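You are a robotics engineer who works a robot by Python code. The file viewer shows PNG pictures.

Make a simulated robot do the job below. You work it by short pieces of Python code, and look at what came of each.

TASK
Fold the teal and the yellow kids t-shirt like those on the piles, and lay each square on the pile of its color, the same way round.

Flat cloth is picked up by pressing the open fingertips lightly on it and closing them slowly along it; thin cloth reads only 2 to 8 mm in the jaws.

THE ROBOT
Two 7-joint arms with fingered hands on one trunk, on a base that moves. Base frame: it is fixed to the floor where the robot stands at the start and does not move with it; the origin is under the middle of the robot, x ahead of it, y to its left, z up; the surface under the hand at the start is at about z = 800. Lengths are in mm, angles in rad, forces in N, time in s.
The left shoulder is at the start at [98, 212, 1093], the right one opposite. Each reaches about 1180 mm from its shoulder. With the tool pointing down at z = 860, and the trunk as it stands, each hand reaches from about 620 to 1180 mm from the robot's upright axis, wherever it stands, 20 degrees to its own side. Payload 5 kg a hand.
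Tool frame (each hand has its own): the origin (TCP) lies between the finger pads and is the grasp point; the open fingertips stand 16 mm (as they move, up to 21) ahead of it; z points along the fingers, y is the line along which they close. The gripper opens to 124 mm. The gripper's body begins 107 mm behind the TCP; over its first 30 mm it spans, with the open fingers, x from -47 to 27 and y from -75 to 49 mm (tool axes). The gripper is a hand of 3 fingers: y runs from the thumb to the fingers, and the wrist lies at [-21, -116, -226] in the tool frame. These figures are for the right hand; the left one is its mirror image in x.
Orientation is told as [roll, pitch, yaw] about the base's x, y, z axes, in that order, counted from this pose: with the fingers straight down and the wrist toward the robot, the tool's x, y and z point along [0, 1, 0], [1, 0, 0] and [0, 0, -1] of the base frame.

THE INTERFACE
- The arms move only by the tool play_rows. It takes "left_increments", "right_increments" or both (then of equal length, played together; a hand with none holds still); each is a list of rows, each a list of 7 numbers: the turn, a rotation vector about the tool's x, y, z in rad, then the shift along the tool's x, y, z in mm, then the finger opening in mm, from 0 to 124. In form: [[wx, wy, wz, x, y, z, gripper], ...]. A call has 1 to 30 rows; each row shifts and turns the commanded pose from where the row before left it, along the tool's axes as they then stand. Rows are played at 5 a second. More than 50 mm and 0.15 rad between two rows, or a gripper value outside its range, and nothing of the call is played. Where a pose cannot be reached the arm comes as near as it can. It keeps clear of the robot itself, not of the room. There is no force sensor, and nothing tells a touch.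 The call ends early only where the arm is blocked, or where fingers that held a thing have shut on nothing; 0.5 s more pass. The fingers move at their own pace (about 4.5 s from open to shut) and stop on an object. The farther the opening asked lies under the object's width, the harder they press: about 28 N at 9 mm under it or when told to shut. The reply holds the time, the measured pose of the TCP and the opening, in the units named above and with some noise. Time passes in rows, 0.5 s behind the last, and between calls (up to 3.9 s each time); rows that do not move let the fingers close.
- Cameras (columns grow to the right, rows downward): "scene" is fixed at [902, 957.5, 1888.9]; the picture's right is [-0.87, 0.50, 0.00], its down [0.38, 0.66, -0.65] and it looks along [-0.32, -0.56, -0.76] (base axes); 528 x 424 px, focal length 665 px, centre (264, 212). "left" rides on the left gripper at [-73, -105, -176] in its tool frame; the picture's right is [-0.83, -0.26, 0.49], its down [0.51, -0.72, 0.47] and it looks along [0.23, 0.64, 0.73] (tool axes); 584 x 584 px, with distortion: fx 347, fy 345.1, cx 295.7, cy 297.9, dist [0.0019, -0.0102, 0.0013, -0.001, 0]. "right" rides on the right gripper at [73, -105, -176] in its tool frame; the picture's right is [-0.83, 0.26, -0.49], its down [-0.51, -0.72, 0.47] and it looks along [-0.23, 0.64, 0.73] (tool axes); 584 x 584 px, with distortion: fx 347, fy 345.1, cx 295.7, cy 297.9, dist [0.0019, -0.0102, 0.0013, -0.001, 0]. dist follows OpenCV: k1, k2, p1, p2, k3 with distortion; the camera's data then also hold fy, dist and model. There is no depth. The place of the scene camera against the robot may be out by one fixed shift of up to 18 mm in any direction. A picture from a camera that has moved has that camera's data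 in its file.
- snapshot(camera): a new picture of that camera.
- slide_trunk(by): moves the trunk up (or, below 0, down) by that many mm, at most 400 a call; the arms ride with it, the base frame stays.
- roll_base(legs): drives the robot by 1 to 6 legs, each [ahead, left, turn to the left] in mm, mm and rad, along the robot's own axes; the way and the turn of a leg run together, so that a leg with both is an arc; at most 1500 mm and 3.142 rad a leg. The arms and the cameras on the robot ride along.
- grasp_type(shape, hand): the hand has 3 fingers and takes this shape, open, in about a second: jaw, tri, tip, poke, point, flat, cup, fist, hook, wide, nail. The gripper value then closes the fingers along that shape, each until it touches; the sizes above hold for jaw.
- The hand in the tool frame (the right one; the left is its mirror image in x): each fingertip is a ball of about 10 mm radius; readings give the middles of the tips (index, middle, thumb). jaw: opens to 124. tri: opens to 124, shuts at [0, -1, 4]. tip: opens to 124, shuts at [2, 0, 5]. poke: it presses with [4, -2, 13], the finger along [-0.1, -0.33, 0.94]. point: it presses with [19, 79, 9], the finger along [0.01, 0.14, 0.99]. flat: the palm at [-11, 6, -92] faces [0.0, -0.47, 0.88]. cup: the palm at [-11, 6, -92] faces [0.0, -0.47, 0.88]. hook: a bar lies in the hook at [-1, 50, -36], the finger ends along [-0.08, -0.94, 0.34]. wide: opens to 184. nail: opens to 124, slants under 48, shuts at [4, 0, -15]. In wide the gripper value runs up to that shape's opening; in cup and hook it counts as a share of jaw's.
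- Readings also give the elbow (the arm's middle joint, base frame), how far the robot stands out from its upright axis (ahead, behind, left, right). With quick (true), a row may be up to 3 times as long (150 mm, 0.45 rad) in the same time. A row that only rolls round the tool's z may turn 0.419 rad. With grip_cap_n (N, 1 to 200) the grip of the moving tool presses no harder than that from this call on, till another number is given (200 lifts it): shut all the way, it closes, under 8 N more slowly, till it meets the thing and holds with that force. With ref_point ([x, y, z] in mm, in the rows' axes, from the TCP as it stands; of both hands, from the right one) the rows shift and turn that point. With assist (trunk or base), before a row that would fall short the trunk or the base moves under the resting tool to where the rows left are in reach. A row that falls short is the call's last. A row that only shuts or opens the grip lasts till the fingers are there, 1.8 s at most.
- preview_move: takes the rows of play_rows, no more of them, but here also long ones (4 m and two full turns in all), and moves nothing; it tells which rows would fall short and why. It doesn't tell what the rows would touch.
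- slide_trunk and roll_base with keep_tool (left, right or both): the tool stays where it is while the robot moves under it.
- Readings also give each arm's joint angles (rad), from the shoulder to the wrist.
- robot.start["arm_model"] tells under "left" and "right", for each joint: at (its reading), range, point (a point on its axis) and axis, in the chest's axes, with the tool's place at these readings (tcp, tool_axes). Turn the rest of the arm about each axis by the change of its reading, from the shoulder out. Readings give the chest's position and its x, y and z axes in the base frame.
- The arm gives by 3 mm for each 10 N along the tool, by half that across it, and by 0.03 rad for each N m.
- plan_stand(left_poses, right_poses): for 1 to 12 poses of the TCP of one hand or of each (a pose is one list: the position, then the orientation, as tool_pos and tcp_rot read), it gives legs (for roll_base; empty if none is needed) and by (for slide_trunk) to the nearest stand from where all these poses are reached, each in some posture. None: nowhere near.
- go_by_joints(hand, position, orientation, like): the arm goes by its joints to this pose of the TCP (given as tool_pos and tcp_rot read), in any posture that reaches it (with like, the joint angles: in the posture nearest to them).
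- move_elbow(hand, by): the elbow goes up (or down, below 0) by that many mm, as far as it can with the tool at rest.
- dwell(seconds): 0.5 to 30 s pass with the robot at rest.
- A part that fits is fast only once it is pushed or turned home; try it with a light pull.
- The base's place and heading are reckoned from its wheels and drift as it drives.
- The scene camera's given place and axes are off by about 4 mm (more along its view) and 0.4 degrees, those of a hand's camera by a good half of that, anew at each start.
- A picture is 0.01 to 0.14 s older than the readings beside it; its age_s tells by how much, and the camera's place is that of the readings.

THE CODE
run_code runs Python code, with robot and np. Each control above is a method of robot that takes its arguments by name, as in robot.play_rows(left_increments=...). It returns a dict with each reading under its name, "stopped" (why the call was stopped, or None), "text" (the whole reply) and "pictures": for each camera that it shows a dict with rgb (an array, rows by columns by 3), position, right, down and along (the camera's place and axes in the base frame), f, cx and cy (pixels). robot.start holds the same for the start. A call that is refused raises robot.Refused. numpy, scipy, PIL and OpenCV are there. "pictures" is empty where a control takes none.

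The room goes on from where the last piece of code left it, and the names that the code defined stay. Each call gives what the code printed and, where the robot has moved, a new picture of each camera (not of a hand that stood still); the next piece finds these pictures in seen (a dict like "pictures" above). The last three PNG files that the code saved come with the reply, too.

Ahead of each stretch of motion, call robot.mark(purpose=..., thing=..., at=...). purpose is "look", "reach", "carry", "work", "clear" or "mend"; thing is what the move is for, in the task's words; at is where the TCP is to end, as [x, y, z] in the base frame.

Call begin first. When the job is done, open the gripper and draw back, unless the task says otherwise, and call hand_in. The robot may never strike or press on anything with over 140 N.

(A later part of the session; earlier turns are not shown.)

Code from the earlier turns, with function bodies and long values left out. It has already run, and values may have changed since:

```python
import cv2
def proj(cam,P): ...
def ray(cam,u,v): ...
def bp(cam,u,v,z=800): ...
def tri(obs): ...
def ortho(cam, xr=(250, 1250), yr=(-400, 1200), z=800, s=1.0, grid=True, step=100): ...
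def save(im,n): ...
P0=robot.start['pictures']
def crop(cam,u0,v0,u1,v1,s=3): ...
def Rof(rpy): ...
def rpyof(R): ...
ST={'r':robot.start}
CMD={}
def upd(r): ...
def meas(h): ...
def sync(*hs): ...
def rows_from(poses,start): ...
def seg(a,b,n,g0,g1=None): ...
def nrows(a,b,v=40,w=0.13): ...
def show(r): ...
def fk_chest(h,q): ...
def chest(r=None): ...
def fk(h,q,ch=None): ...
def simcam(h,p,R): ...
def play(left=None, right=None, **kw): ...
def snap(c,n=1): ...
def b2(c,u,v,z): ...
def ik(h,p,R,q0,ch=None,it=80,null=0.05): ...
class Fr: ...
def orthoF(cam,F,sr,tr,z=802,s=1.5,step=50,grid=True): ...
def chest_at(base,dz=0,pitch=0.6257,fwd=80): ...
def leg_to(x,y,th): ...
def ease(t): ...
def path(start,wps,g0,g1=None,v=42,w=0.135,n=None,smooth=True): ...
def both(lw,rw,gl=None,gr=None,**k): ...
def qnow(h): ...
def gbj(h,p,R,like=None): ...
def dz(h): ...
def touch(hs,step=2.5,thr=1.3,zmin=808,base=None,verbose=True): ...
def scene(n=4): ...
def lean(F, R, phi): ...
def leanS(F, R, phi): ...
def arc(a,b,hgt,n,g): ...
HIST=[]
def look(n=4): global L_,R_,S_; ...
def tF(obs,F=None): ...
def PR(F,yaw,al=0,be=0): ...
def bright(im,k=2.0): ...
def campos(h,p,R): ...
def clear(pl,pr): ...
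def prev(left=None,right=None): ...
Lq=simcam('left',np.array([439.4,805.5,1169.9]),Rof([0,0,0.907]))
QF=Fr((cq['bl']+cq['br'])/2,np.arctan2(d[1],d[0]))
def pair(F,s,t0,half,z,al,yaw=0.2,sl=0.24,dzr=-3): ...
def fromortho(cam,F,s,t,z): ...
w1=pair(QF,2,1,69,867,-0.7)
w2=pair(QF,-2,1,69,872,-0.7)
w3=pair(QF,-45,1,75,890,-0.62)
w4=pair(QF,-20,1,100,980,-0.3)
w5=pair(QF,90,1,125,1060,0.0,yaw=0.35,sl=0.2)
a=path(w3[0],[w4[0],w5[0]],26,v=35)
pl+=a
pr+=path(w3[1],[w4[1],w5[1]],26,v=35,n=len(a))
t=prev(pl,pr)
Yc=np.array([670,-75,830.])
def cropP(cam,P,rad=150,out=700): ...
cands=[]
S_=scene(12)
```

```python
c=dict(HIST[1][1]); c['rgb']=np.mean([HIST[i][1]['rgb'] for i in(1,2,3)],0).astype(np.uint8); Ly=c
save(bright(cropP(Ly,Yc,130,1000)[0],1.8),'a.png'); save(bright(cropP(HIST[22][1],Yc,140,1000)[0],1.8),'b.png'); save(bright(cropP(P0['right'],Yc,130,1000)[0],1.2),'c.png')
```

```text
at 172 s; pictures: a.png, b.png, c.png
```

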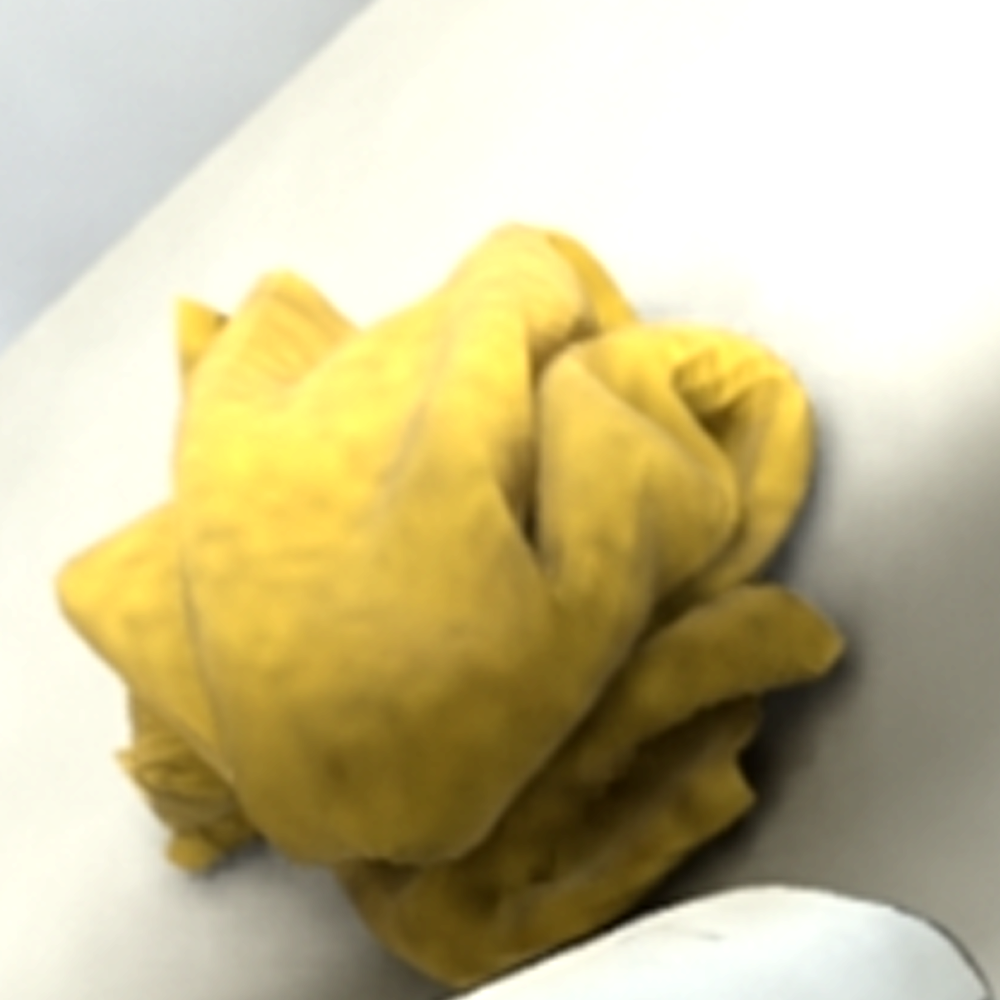

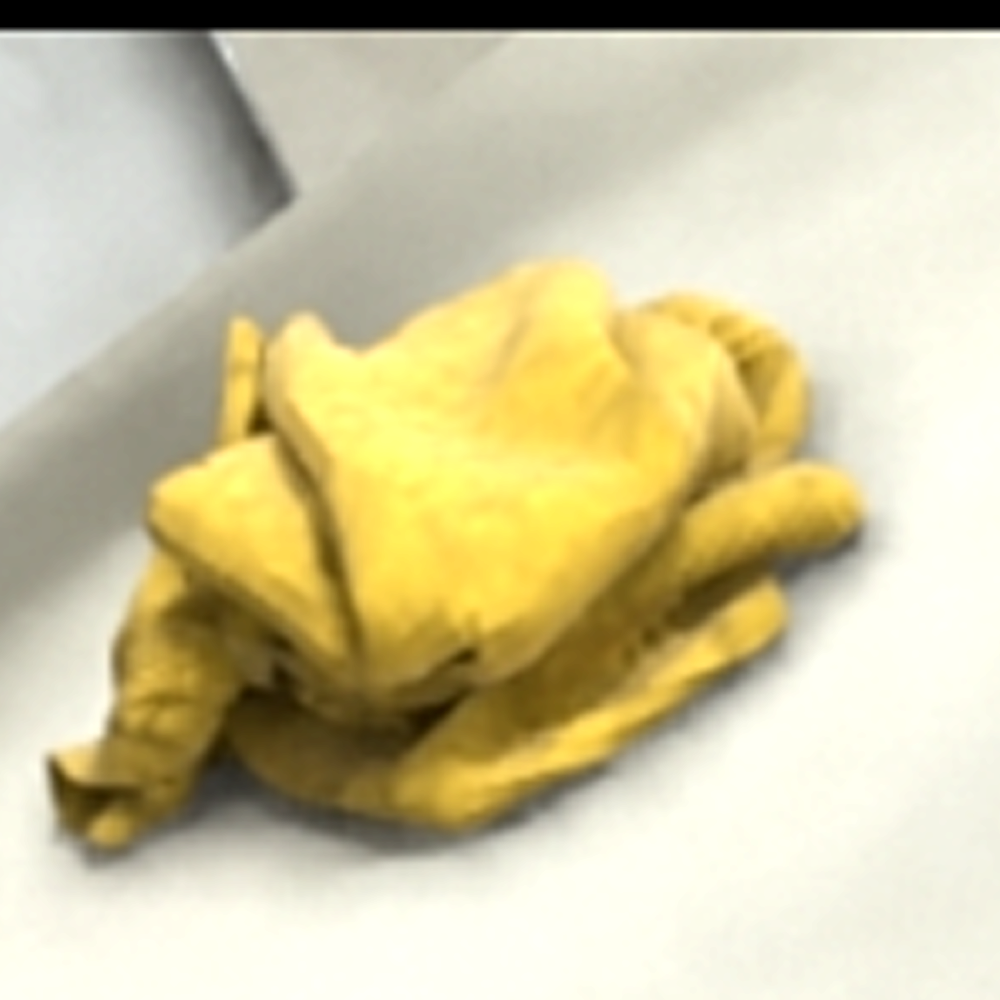

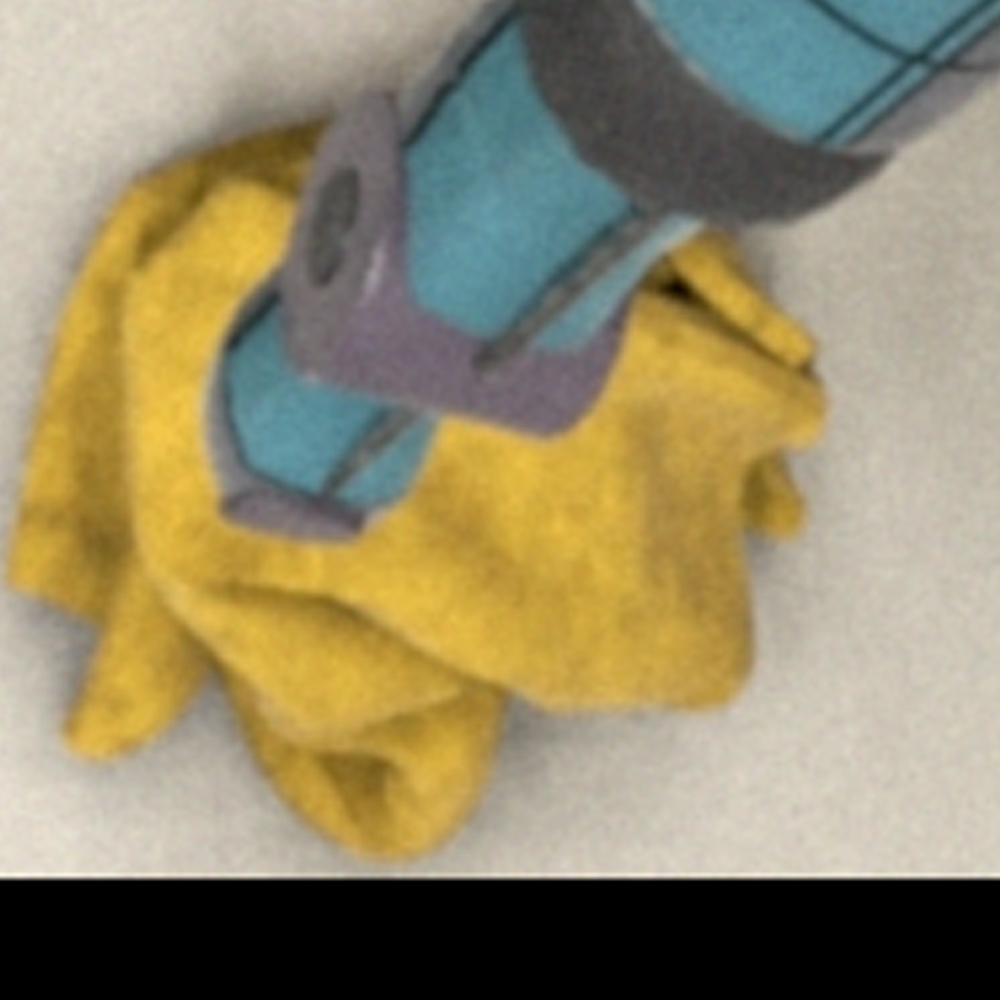

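```python
WF=Fr((0,0),0.0)
tgt=(np.array([625,5,935.]),Rof([0,0,0.1]))
pr=path(CMD['right'],[(np.array([600,350,1030.]),Rof([0.05,0,0.45])),tgt],26,32,v=45)
t=prev(None,pr); print(len(pr),t)
if t.startswith('every'):
    robot.mark(purpose='reach',thing='yellow t-shirt',at=tgt[0].tolist())
    r=play(None,pr); show(r)
    look(6); save(bright(cropP(R_,np.array([640,0,820.]),110,1000)[0],1.3),'a.png')
```

```text
17 every row is in reach
t 176.8 stopped None base [-30.5, 293.7, 0.226] chest [10.5, 302.6, 1299.3]
left [433.9, 945.0, 1059.7] [-0.187, -0.066, 0.133] gap 23.3 q [0.175, 2.267, -0.457, 1.96, 0.298, 0.192, 1.934] el [-12.9, 900.9, 1572.9]
right [622.4, 4.8, 934.7] [-0.002, 0.003, 0.096] gap 30.0 q [1.6, 1.536, -1.536, 2.231, 0.775, -0.956, 1.103] el [231.9, -353.0, 1274.9]
at 177 s; pictures: scene, right, a.png
```

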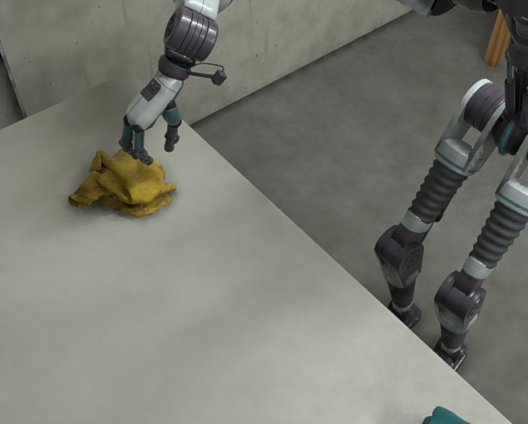

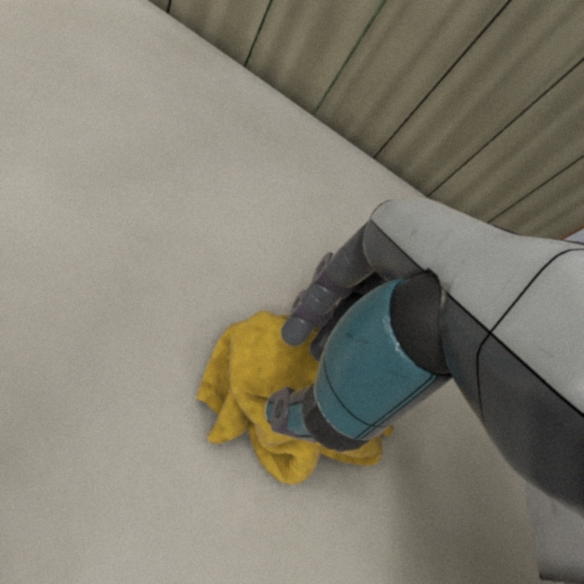

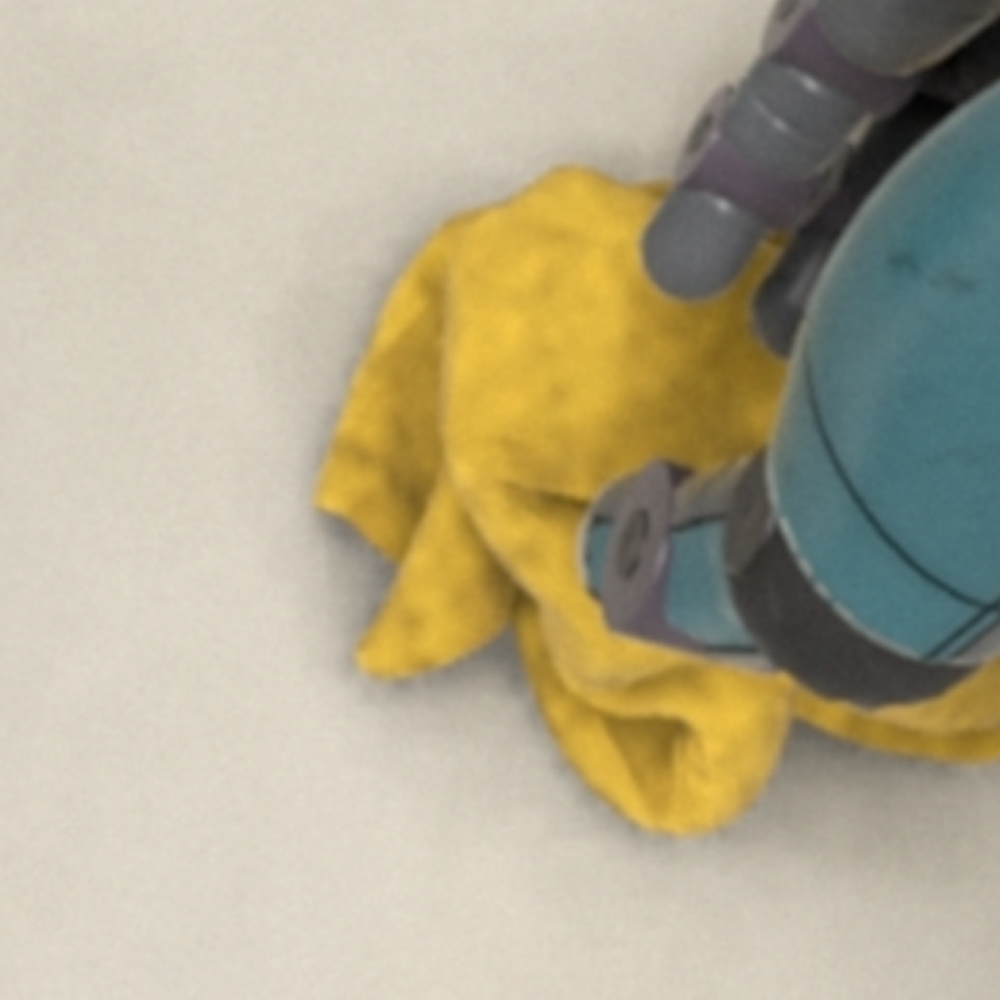

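```python
def un(cam,P,rad,out,u,v):
    M=cropP(cam,np.asarray(P,float),rad,out)[1]; return ((u-M[0,2])/M[0,0],(v-M[1,2])/M[1,1])
P1=[640,0,820.]
def ob(cam,P,rad,u,v,out=1000): return (cam,*un(cam,P,rad,out,u,v))
print('corner',tF([ob(R_,P1,110,316,503),ob(P0['right'],Yc,130,10,582),ob(Ly,Yc,130,755,800)],WF),tF([ob(R_,P1,110,316,503),ob(HIST[22][1],Yc,140,787,620)],WF))
print('roll tip',tF([ob(R_,P1,110,360,665),ob(Ly,Yc,130,842,648),ob(HIST[22][1],Yc,140,862,510)],WF))
print('elbow',tF([ob(R_,P1,110,450,222),ob(HIST[22][1],Yc,140,455,825)],WF))
save(np.hstack([bright(orthoF(R_,WF,(560,740),(-70,70),z=815,s=5,step=20),1.2),bright(orthoF(P0['right'],WF,(560,740),(-70,70),z=815,s=5,step=20),1.2)]),'a.png')
```

```text
corner (array([619.2,  31.1, 812.4]), array([3.9, 3.3, 2.6])) (array([616. ,  36. , 820.8]), array([1., 1.]))
roll tip (array([591.7,   9.3, 818.6]), array([2.7, 3.7, 1.9]))
elbow (array([697.,  44., 820.]), array([2.1, 2.1]))
at 177 s; pictures: a.png
```

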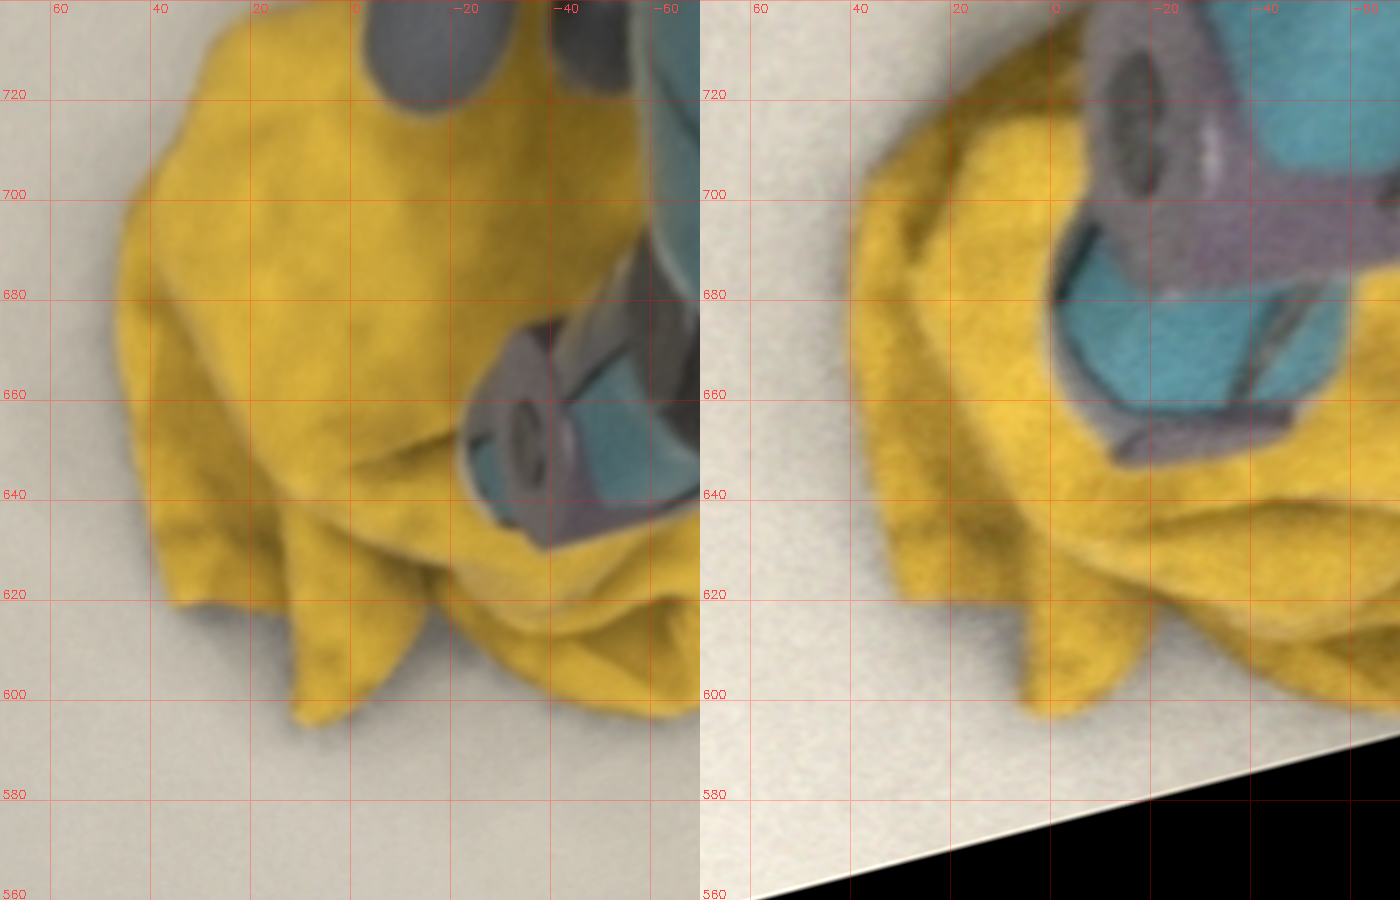

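```python
tgt=(np.array([630,42,890.]),PR(WF,1.5,0.12))
pr=path(CMD['right'],[tgt],32,28,v=45)
t=prev(None,pr); print(len(pr),t)
if t.startswith('every'):
    robot.mark(purpose='reach',thing='yellow t-shirt',at=[630,42,822])
    r=play(None,pr); show(r)
    look(8); save(bright(cropP(R_,np.array([615,10,820.]),70,1000)[0],1.4),'a.png')
```

```text
11 every row is in reach
t 179.5 stopped None base [-30.5, 293.7, 0.226] chest [11.3, 302.8, 1298.4]
left [434.3, 945.0, 1059.6] [-0.187, -0.064, 0.133] gap 23.3 q [0.178, 2.269, -0.459, 1.96, 0.298, 0.194, 1.934] el [-12.9, 900.9, 1572.9]
right [628.1, 42.1, 889.4] [0.002, 0.124, 1.499] gap 27.8 q [1.644, 1.344, -1.557, 1.861, 1.84, -0.953, -0.92] el [312.0, -315.1, 1247.2]
at 180 s; pictures: scene, right, a.png
```

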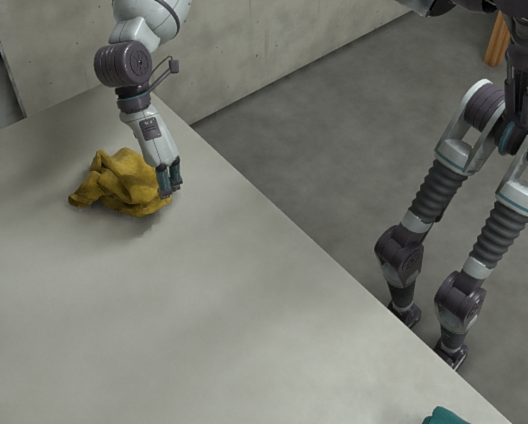

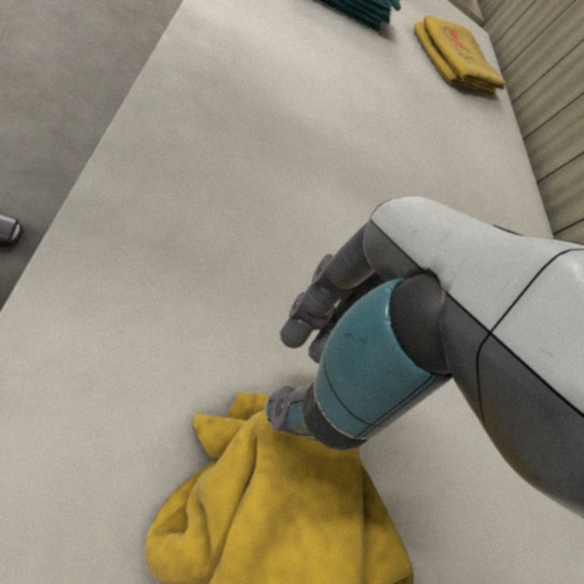

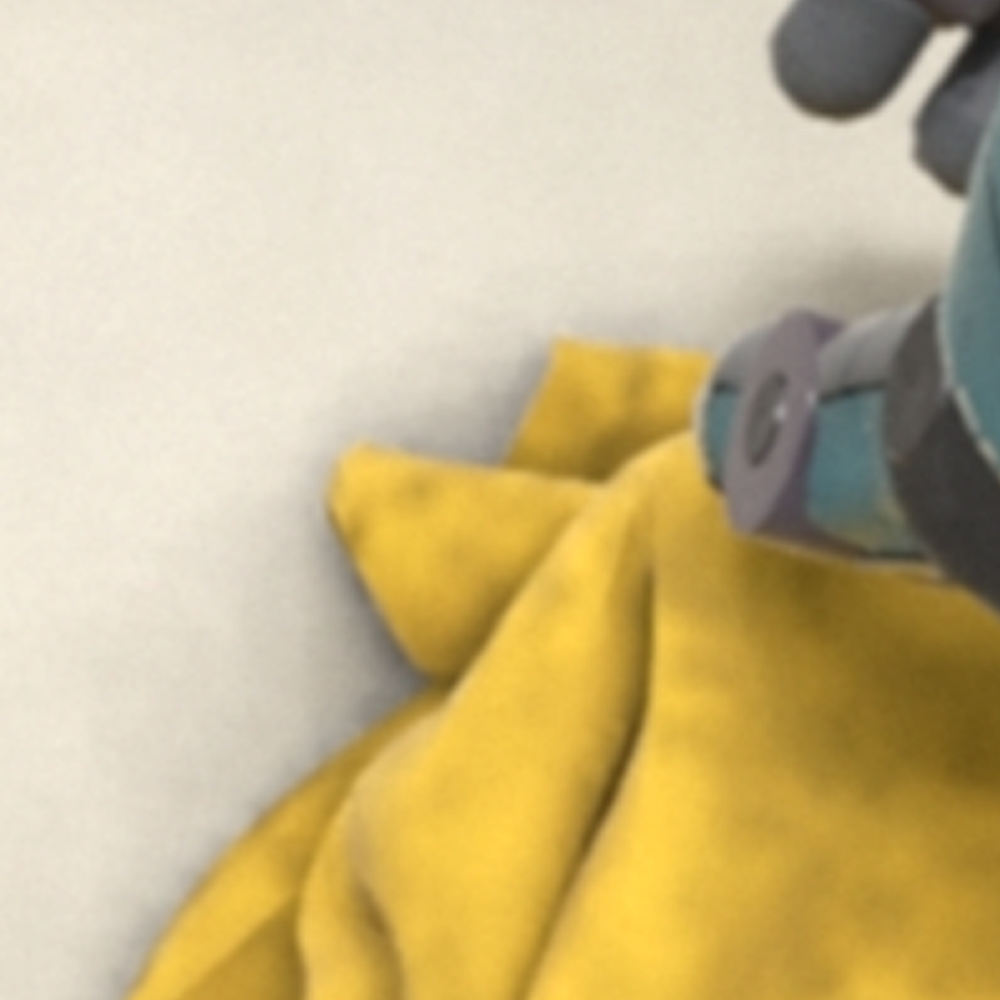

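```python
RR=PR(WF,1.62,0.14)
pr=path(CMD['right'],[(np.array([630,54,850.]),RR),(np.array([630,45,832.]),RR),(np.array([630,42,824.]),RR)],28,28,v=14)
r=play(None,pr); print(dz('right'))
if dz('right')<1.6: r=touch(['right'],step=2,thr=1.6,zmin=816)
z=CMD['right'][0][2]
pr=seg(CMD['right'],(np.array([630,29,z-1]),RR),7,28,0); pr+=[pr[-1]]*2
r=play(None,pr); show(r); print(r['right_fingertips'])
look(4); save(bright(crop(R_,160,290,400,480,4),1.4),'a.png')
```

```text
-0.7999999999999545
[('right', np.float64(822.0), np.float64(0.6), 27.8, [0.002, 0.138])]
[('right', np.float64(820.0), np.float64(2.1), 27.8, [0.002, 0.134])]
t 184.4 stopped None base [-30.6, 293.7, 0.226] chest [10.3, 302.5, 1298.3]
left [433.5, 945.2, 1060.1] [-0.186, -0.066, 0.133] gap 23.3 q [0.18, 2.269, -0.459, 1.96, 0.3, 0.194, 1.934] el [-12.9, 900.9, 1572.9]
right [627.1, 29.0, 819.6] [0.002, 0.138, 1.616] gap 1.9 q [1.571, 1.292, -1.602, 1.765, 1.869, -0.918, -1.124] el [328.0, -303.0, 1225.9]
[[5.9, 9.8, 4.2], [-14.7, 2.5, 1.4], [0.5, -2.1, -0.2]]
at 184 s; pictures: scene, right, a.png
```

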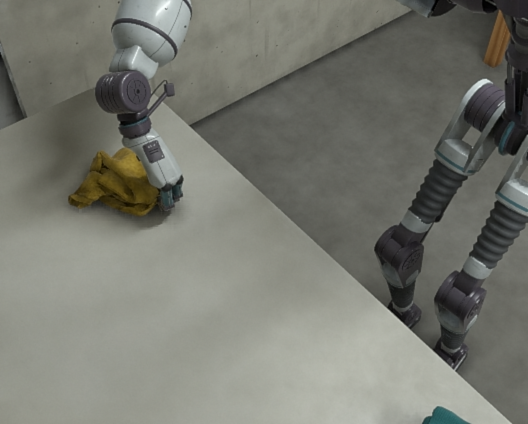

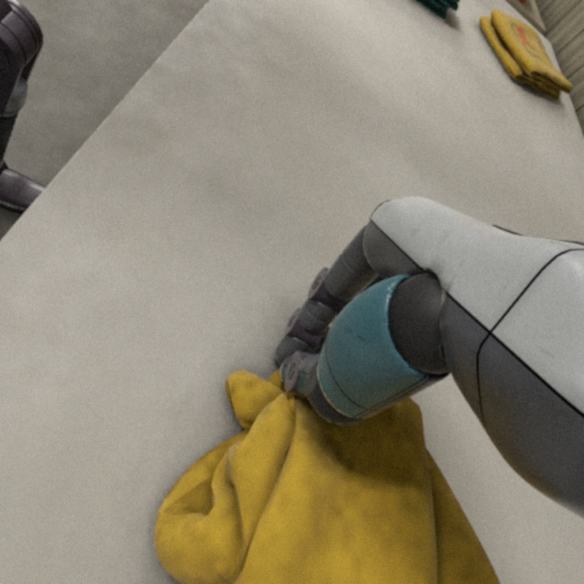

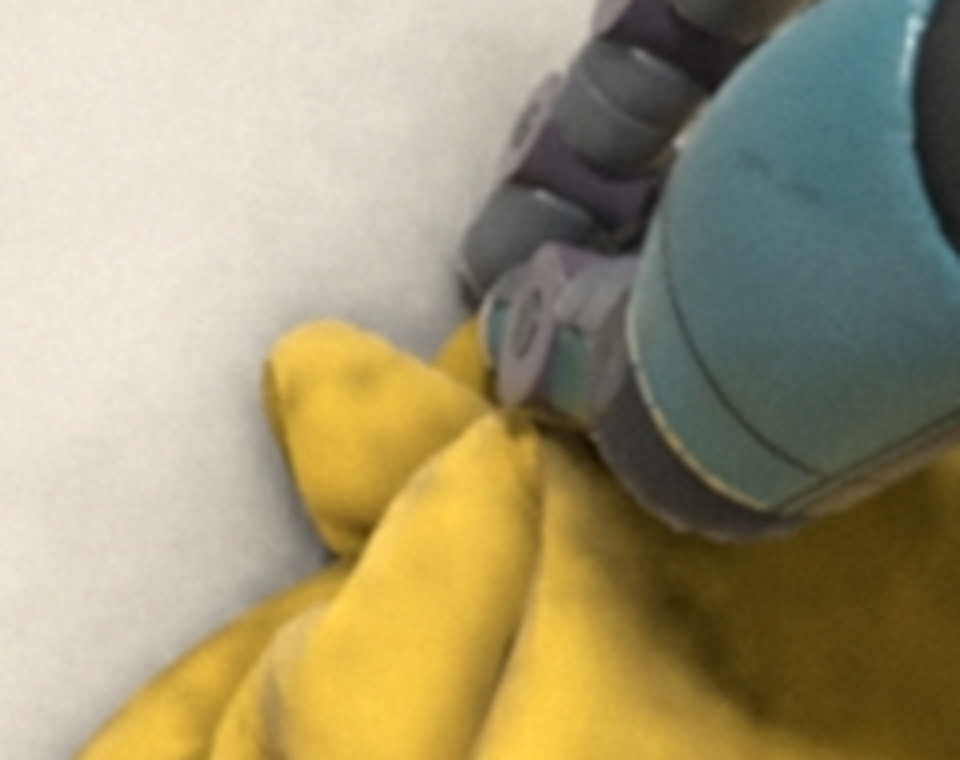

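```python
pr=path(CMD['right'],[(np.array([632,60,880.]),RR),(np.array([640,130,1080.]),PR(WF,1.45,-0.2)),(np.array([640,215,1385.]),PR(WF,1.25,-0.7))],0,v=32)
t=prev(None,pr); print(len(pr),t)
if t.startswith('every'):
    robot.mark(purpose='work',thing='yellow t-shirt',at=[640,215,1385])
    r=play(None,pr); show(r)
    look(2); save(bright(crop(S_,90,0,290,330,3.5),1.3),'a.png')
```

```text
19 every row is in reach
STOPPED clock: 187.2
left_tool_pos: [433.5, 945.5, 1059.6]
left_tcp_rot: [-0.189, -0.066, 0.133]
left_finger_gap: 23.3
left_shape: jaw
left_fingertips: [[-8.4, 22.8, 4.5], [15.8, 20.7, 4.6], [-0.1, -24.4, 3.7]]
left_joint angles: [0.173, 2.267, -0.457, 1.96, 0.298, 0.192, 1.934]
left_elbow: [-13.0, 901.7, 1573.1]
right_tool_pos: [637.9, 153.8, 1154.3]
right_tcp_rot: [-0.007, -0.319, 1.401]
right_finger_gap: 0.0
right_shape: jaw
right_fingertips: [[8.1, 5.0, 4.7], [-16.3, 1.8, 3.4], [-2.1, -5.6, 1.4]]
right_joint angles: [1.833, 1.384, -1.344, 1.976, 2.204, -0.897, -0.777]
right_elbow: [301.1, -324.0, 1285.0]
right joints allow a turn about the tool's z of: [3.142, -2.618]
trunk travel left (down, up): [-481.0, 82.0]
robot x, y, heading: [-30.6, 293.7, 0.226]
stands out: [660.0, 260.0, 700.0, 760.0]
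chest position: [10.0, 302.6, 1299.4]
chest axes: [[0.9024, 0.209, -0.3768], [-0.2257, 0.9742, -0.0002], [0.367, 0.0853, 0.9263]]
stopped in row 12 (right hand): the held thing left the tool; the commanded pose is now the measured one
t 187.2 stopped stopped in row 12 (right hand): the held thing left the tool; the commanded pose is now the measured one base [-30.6, 293.7, 0.226] chest [10.0, 302.6, 1299.4]
left [433.5, 945.5, 1059.6] [-0.189, -0.066, 0.133] gap 23.3 q [0.173, 2.267, -0.457, 1.96, 0.298, 0.192, 1.934] el [-13.0, 901.7, 1573.1]
right [637.9, 153.8, 1154.3] [-0.007, -0.319, 1.401] gap 0.0 q [1.833, 1.384, -1.344, 1.976, 2.204, -0.897, -0.777] el [301.1, -324.0, 1285.0]
at 187 s; pictures: scene, right, a.png
```

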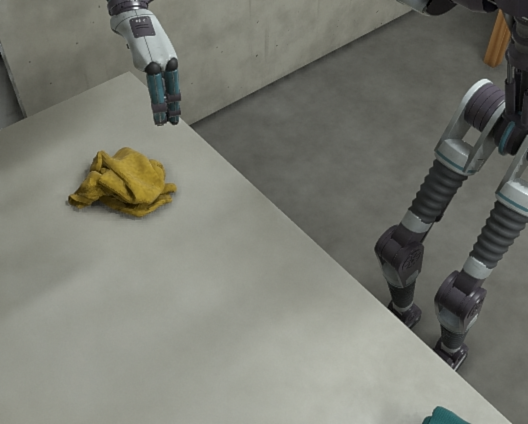

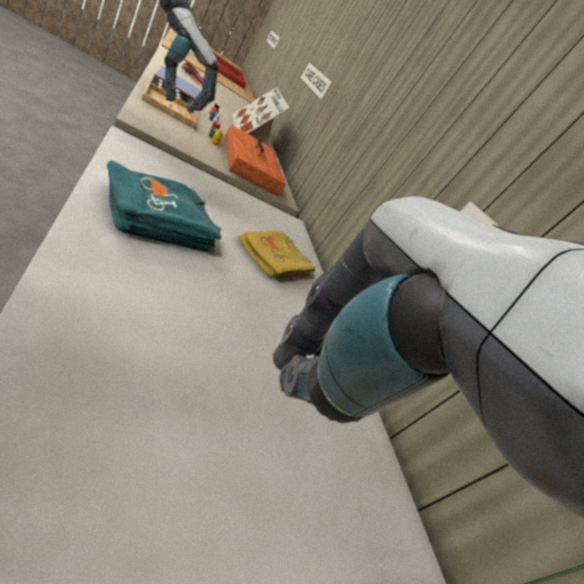

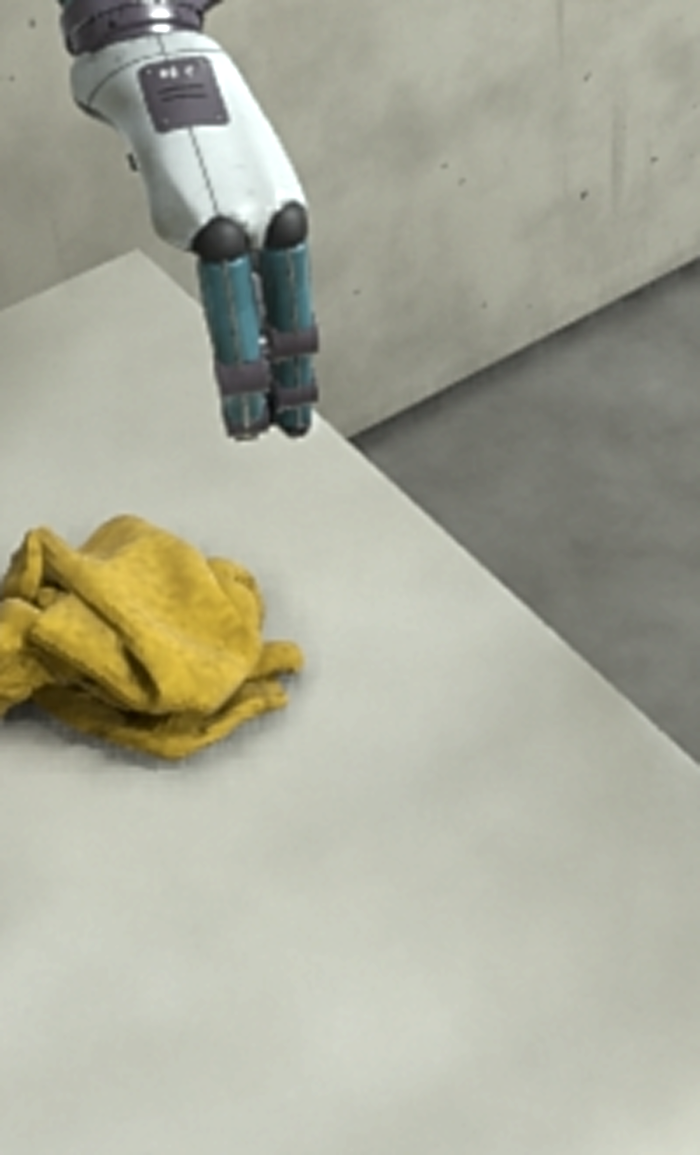

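```python
show(ST['r']); sync('right')
S_=scene(6); Sold=HIST[-4][0]
print(tF([ob(HIST[22][1],Yc,140,50,757),(Sold,55+122/9,135+555/9)],WF),tF([ob(HIST[22][1],Yc,140,105,845),(Sold,55+220/9,135+660/9)],WF),tF([ob(HIST[22][1],Yc,140,50,757),ob(Ly,Yc,130,115,752)],WF))
tgt=(np.array([790,-70,915.]),PR(WF,1.5,0.0))
pr=path(CMD['right'],[(np.array([730,20,1000.]),PR(WF,1.47,-0.1)),tgt],0,62,v=35)
t=prev(None,pr); print(len(pr),t)
if t.startswith('every'):
    robot.mark(purpose='mend',thing='yellow t-shirt',at=[790,-70,822])
    r=play(None,pr); show(r)
    look(6); save(bright(orthoF(R_,WF,(680,880),(-170,30),z=822,s=4.5,step=20),1.2),'a.png')
```

```text
t 187.2 stopped stopped in row 12 (right hand): the held thing left the tool; the commanded pose is now the measured one base [-30.6, 293.7, 0.226] chest [10.0, 302.6, 1299.4]
left [433.5, 945.5, 1059.6] [-0.189, -0.066, 0.133] gap 23.3 q [0.173, 2.267, -0.457, 1.96, 0.298, 0.192, 1.934] el [-13.0, 901.7, 1573.1]
right [637.9, 153.8, 1154.3] [-0.007, -0.319, 1.401] gap 0.0 q [1.833, 1.384, -1.344, 1.976, 2.204, -0.897, -0.777] el [301.1, -324.0, 1285.0]
(array([805.7, -63.7, 837.7]), array([3.2, 3.2])) (array([796.3, -32.6, 824.2]), array([2.1, 2.1])) (array([806.4, -76.3, 832.5]), array([2.2, 2.2]))
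11 every row is in reach
t 190.7 stopped None base [-30.5, 293.7, 0.226] chest [10.7, 302.4, 1298.9]
left [433.9, 945.2, 1060.0] [-0.187, -0.066, 0.133] gap 23.3 q [0.176, 2.269, -0.459, 1.96, 0.298, 0.194, 1.934] el [-13.1, 901.0, 1573.2]
right [791.0, -69.6, 914.8] [0.002, 0.0, 1.501] gap 59.9 q [1.655, 1.169, -1.459, 1.213, 2.169, -1.21, -1.415] el [378.0, -267.0, 1229.0]
at 191 s; pictures: scene, right, a.png
```

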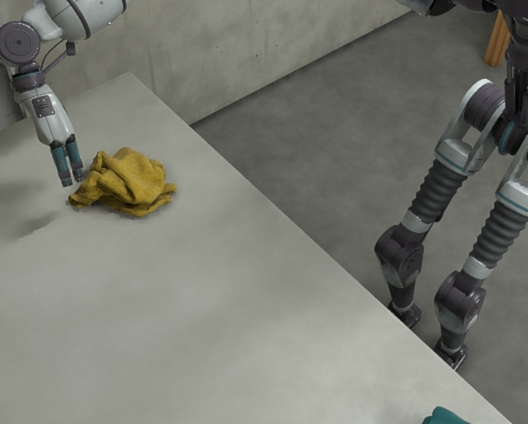

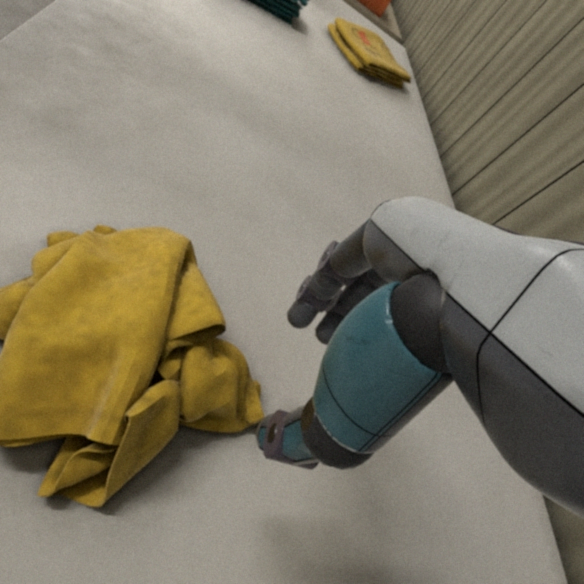

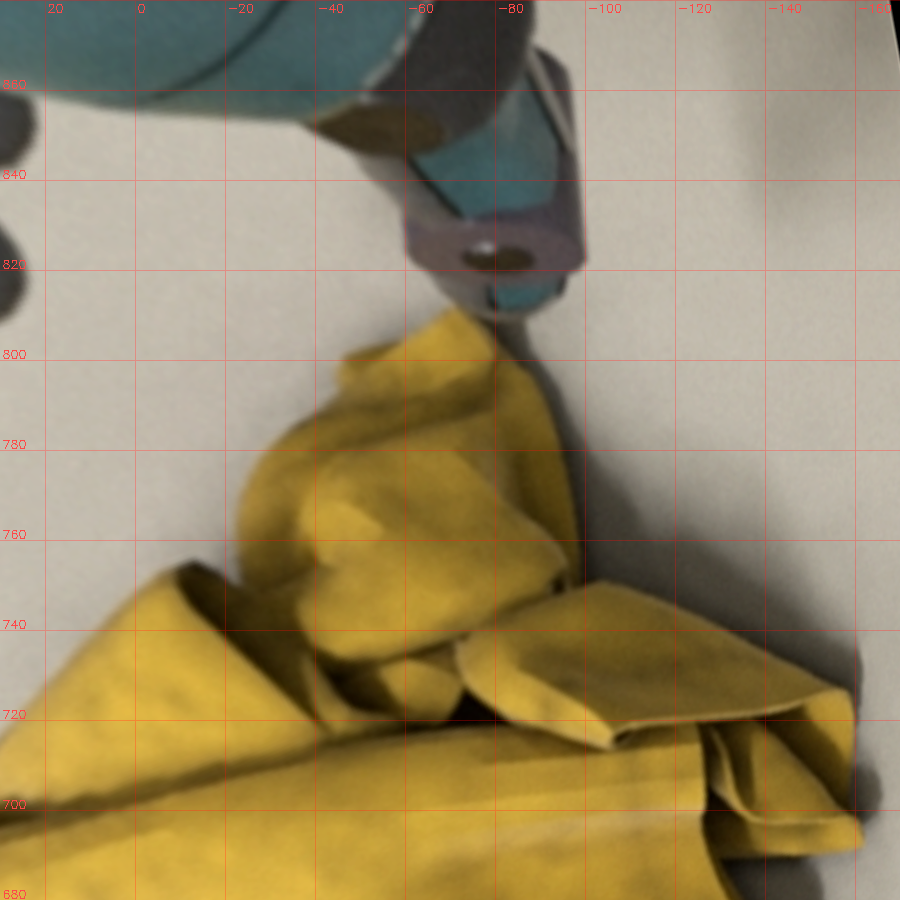

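```python
look(12); save(bright(crop(R_,0,210,280,520,4),1.4),'a.png'); save(bright(crop(R_,0,360,200,520,6.5),1.6),'b.png')
```

```text
at 191 s; pictures: a.png, b.png
```

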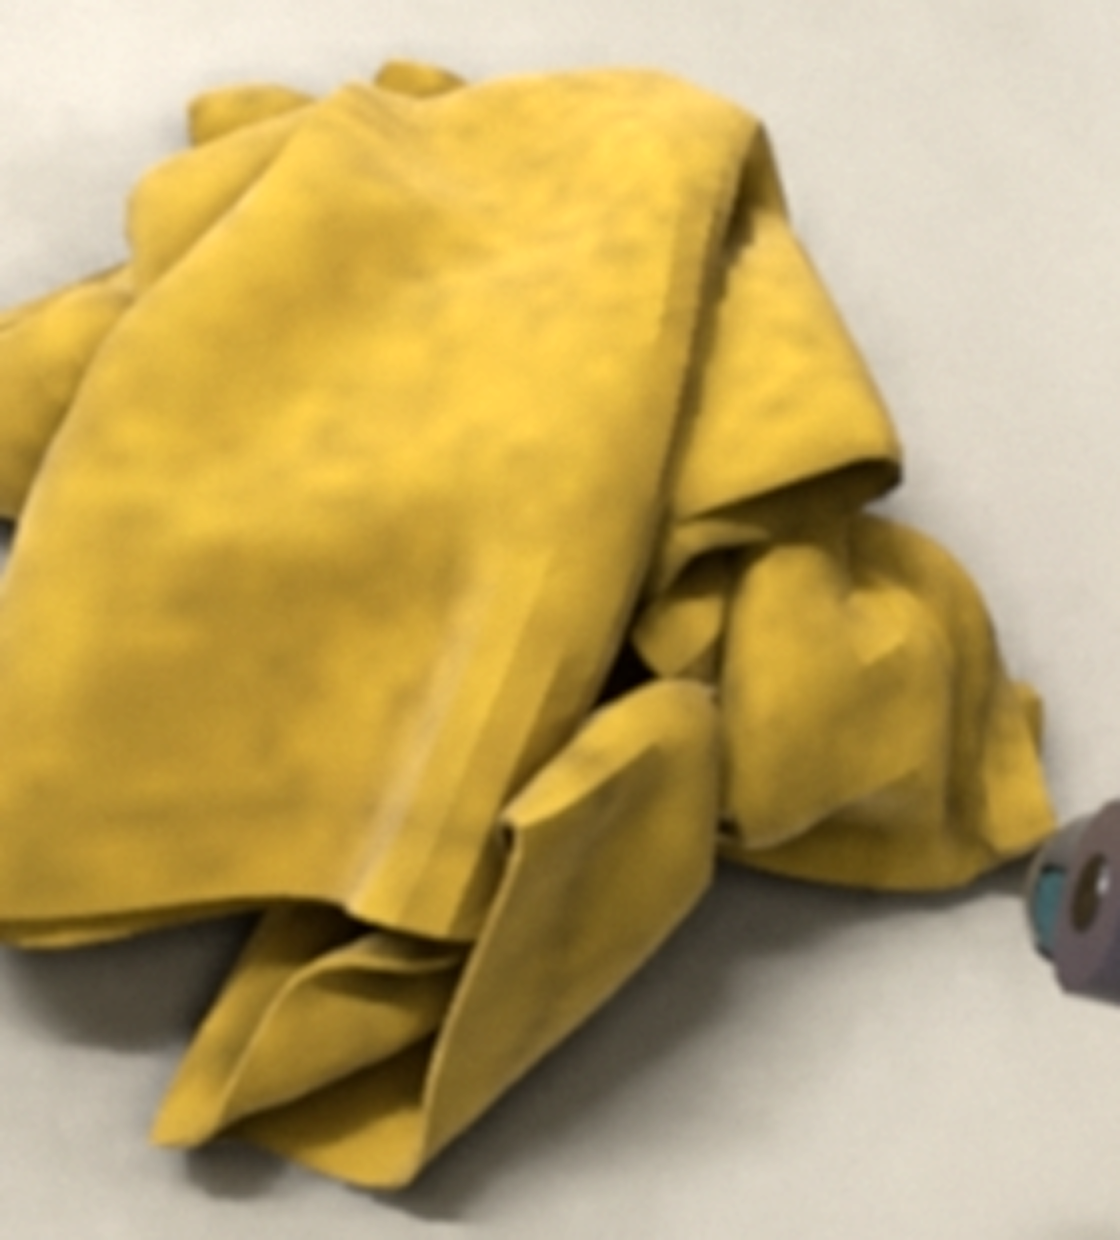

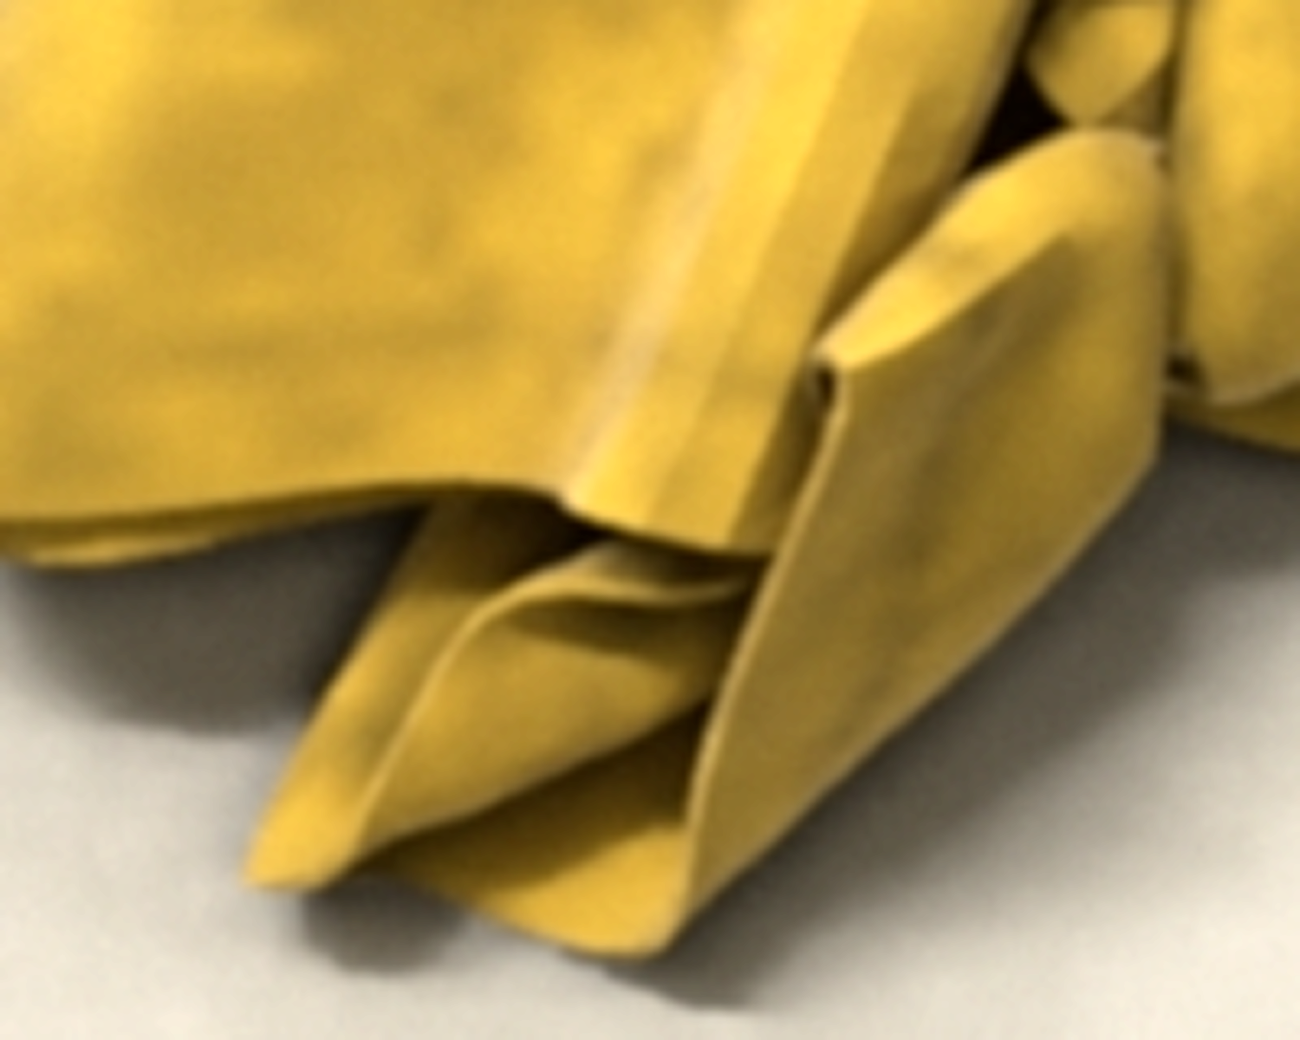

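```python
def zb(u,v): return (R_,u/6.5,360+v/6.5)
save(bright(crop(S_,80,140,140,200,16),1.3),'a.png')
print('corner',tF([zb(828,355),ob(HIST[22][1],Yc,140,240,318),ob(Ly,Yc,130,178,298)],WF), tF([zb(828,355),(Sold,55+385/9,135+150/9)],WF))
print('flap apex',tF([zb(565,497),ob(HIST[22][1],Yc,140,305,315),ob(Ly,Yc,130,280,272)],WF), tF([zb(565,497),(Sold,55+420/9,135+128/9)],WF))
print('tip2',tF([zb(248,880),ob(P0['right'],Yc,130,800,525)],WF))
```

```text
corner (array([ 714. , -119.9,  881.8]), array([0.7, 2.7, 2.6])) (array([ 714.3, -118.3,  876. ]), array([0.5, 0.5]))
flap apex (array([ 700.7, -134. ,  869.2]), array([1.3, 2.9, 3. ])) (array([ 701.6, -132.9,  865.1]), array([0.1, 0.1]))
tip2 (array([ 692.9, -162.2,  829.4]), array([0.4, 0.4]))
at 191 s; pictures: a.png
```

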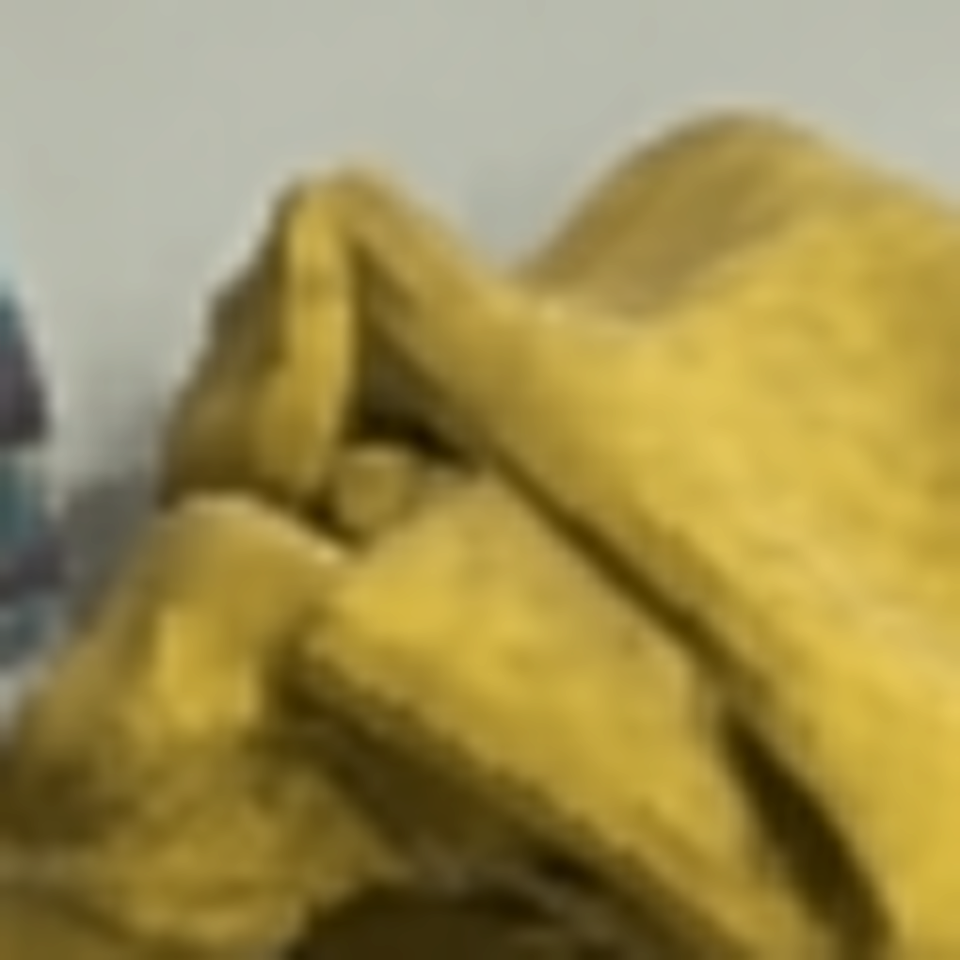

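```python
RR=PR(WF,-0.03,0.1)
pr=path(CMD['right'],[(np.array([745,-110,935.]),PR(WF,0.5,0.05)),(np.array([727,-120,915.]),RR)],62,24,v=35)
t=prev(None,pr); print(len(pr),t)
if t.startswith('every'):
    robot.mark(purpose='reach',thing='yellow t-shirt',at=[727,-120,870])
    Rold=R_; r=play(None,pr); show(r)
    look(6); im=crop(R_,180,280,400,500,5)
    for P,c in[((714,-119,878),(255,0,0)),((701,-134,867),(0,0,255))]:
        uv=(proj(R_,np.array(P,float))-[180,280])*5; cv2.circle(im,tuple(int(x) for x in uv),6,c,2)
    save(bright(im,1.3),'a.png')
```

```text
12 every row is in reach
t 193.6 stopped None base [-30.6, 293.7, 0.226] chest [10.5, 302.3, 1299.4]
left [433.9, 945.2, 1060.0] [-0.187, -0.066, 0.133] gap 23.3 q [0.173, 2.267, -0.457, 1.96, 0.298, 0.192, 1.934] el [-13.1, 901.0, 1573.2]
right [727.6, -119.3, 914.6] [0.005, 0.098, -0.031] gap 25.5 q [1.693, 1.475, -1.592, 1.817, 1.08, -0.878, 0.803] el [259.0, -343.0, 1270.0]
at 194 s; pictures: scene, right, a.png
```

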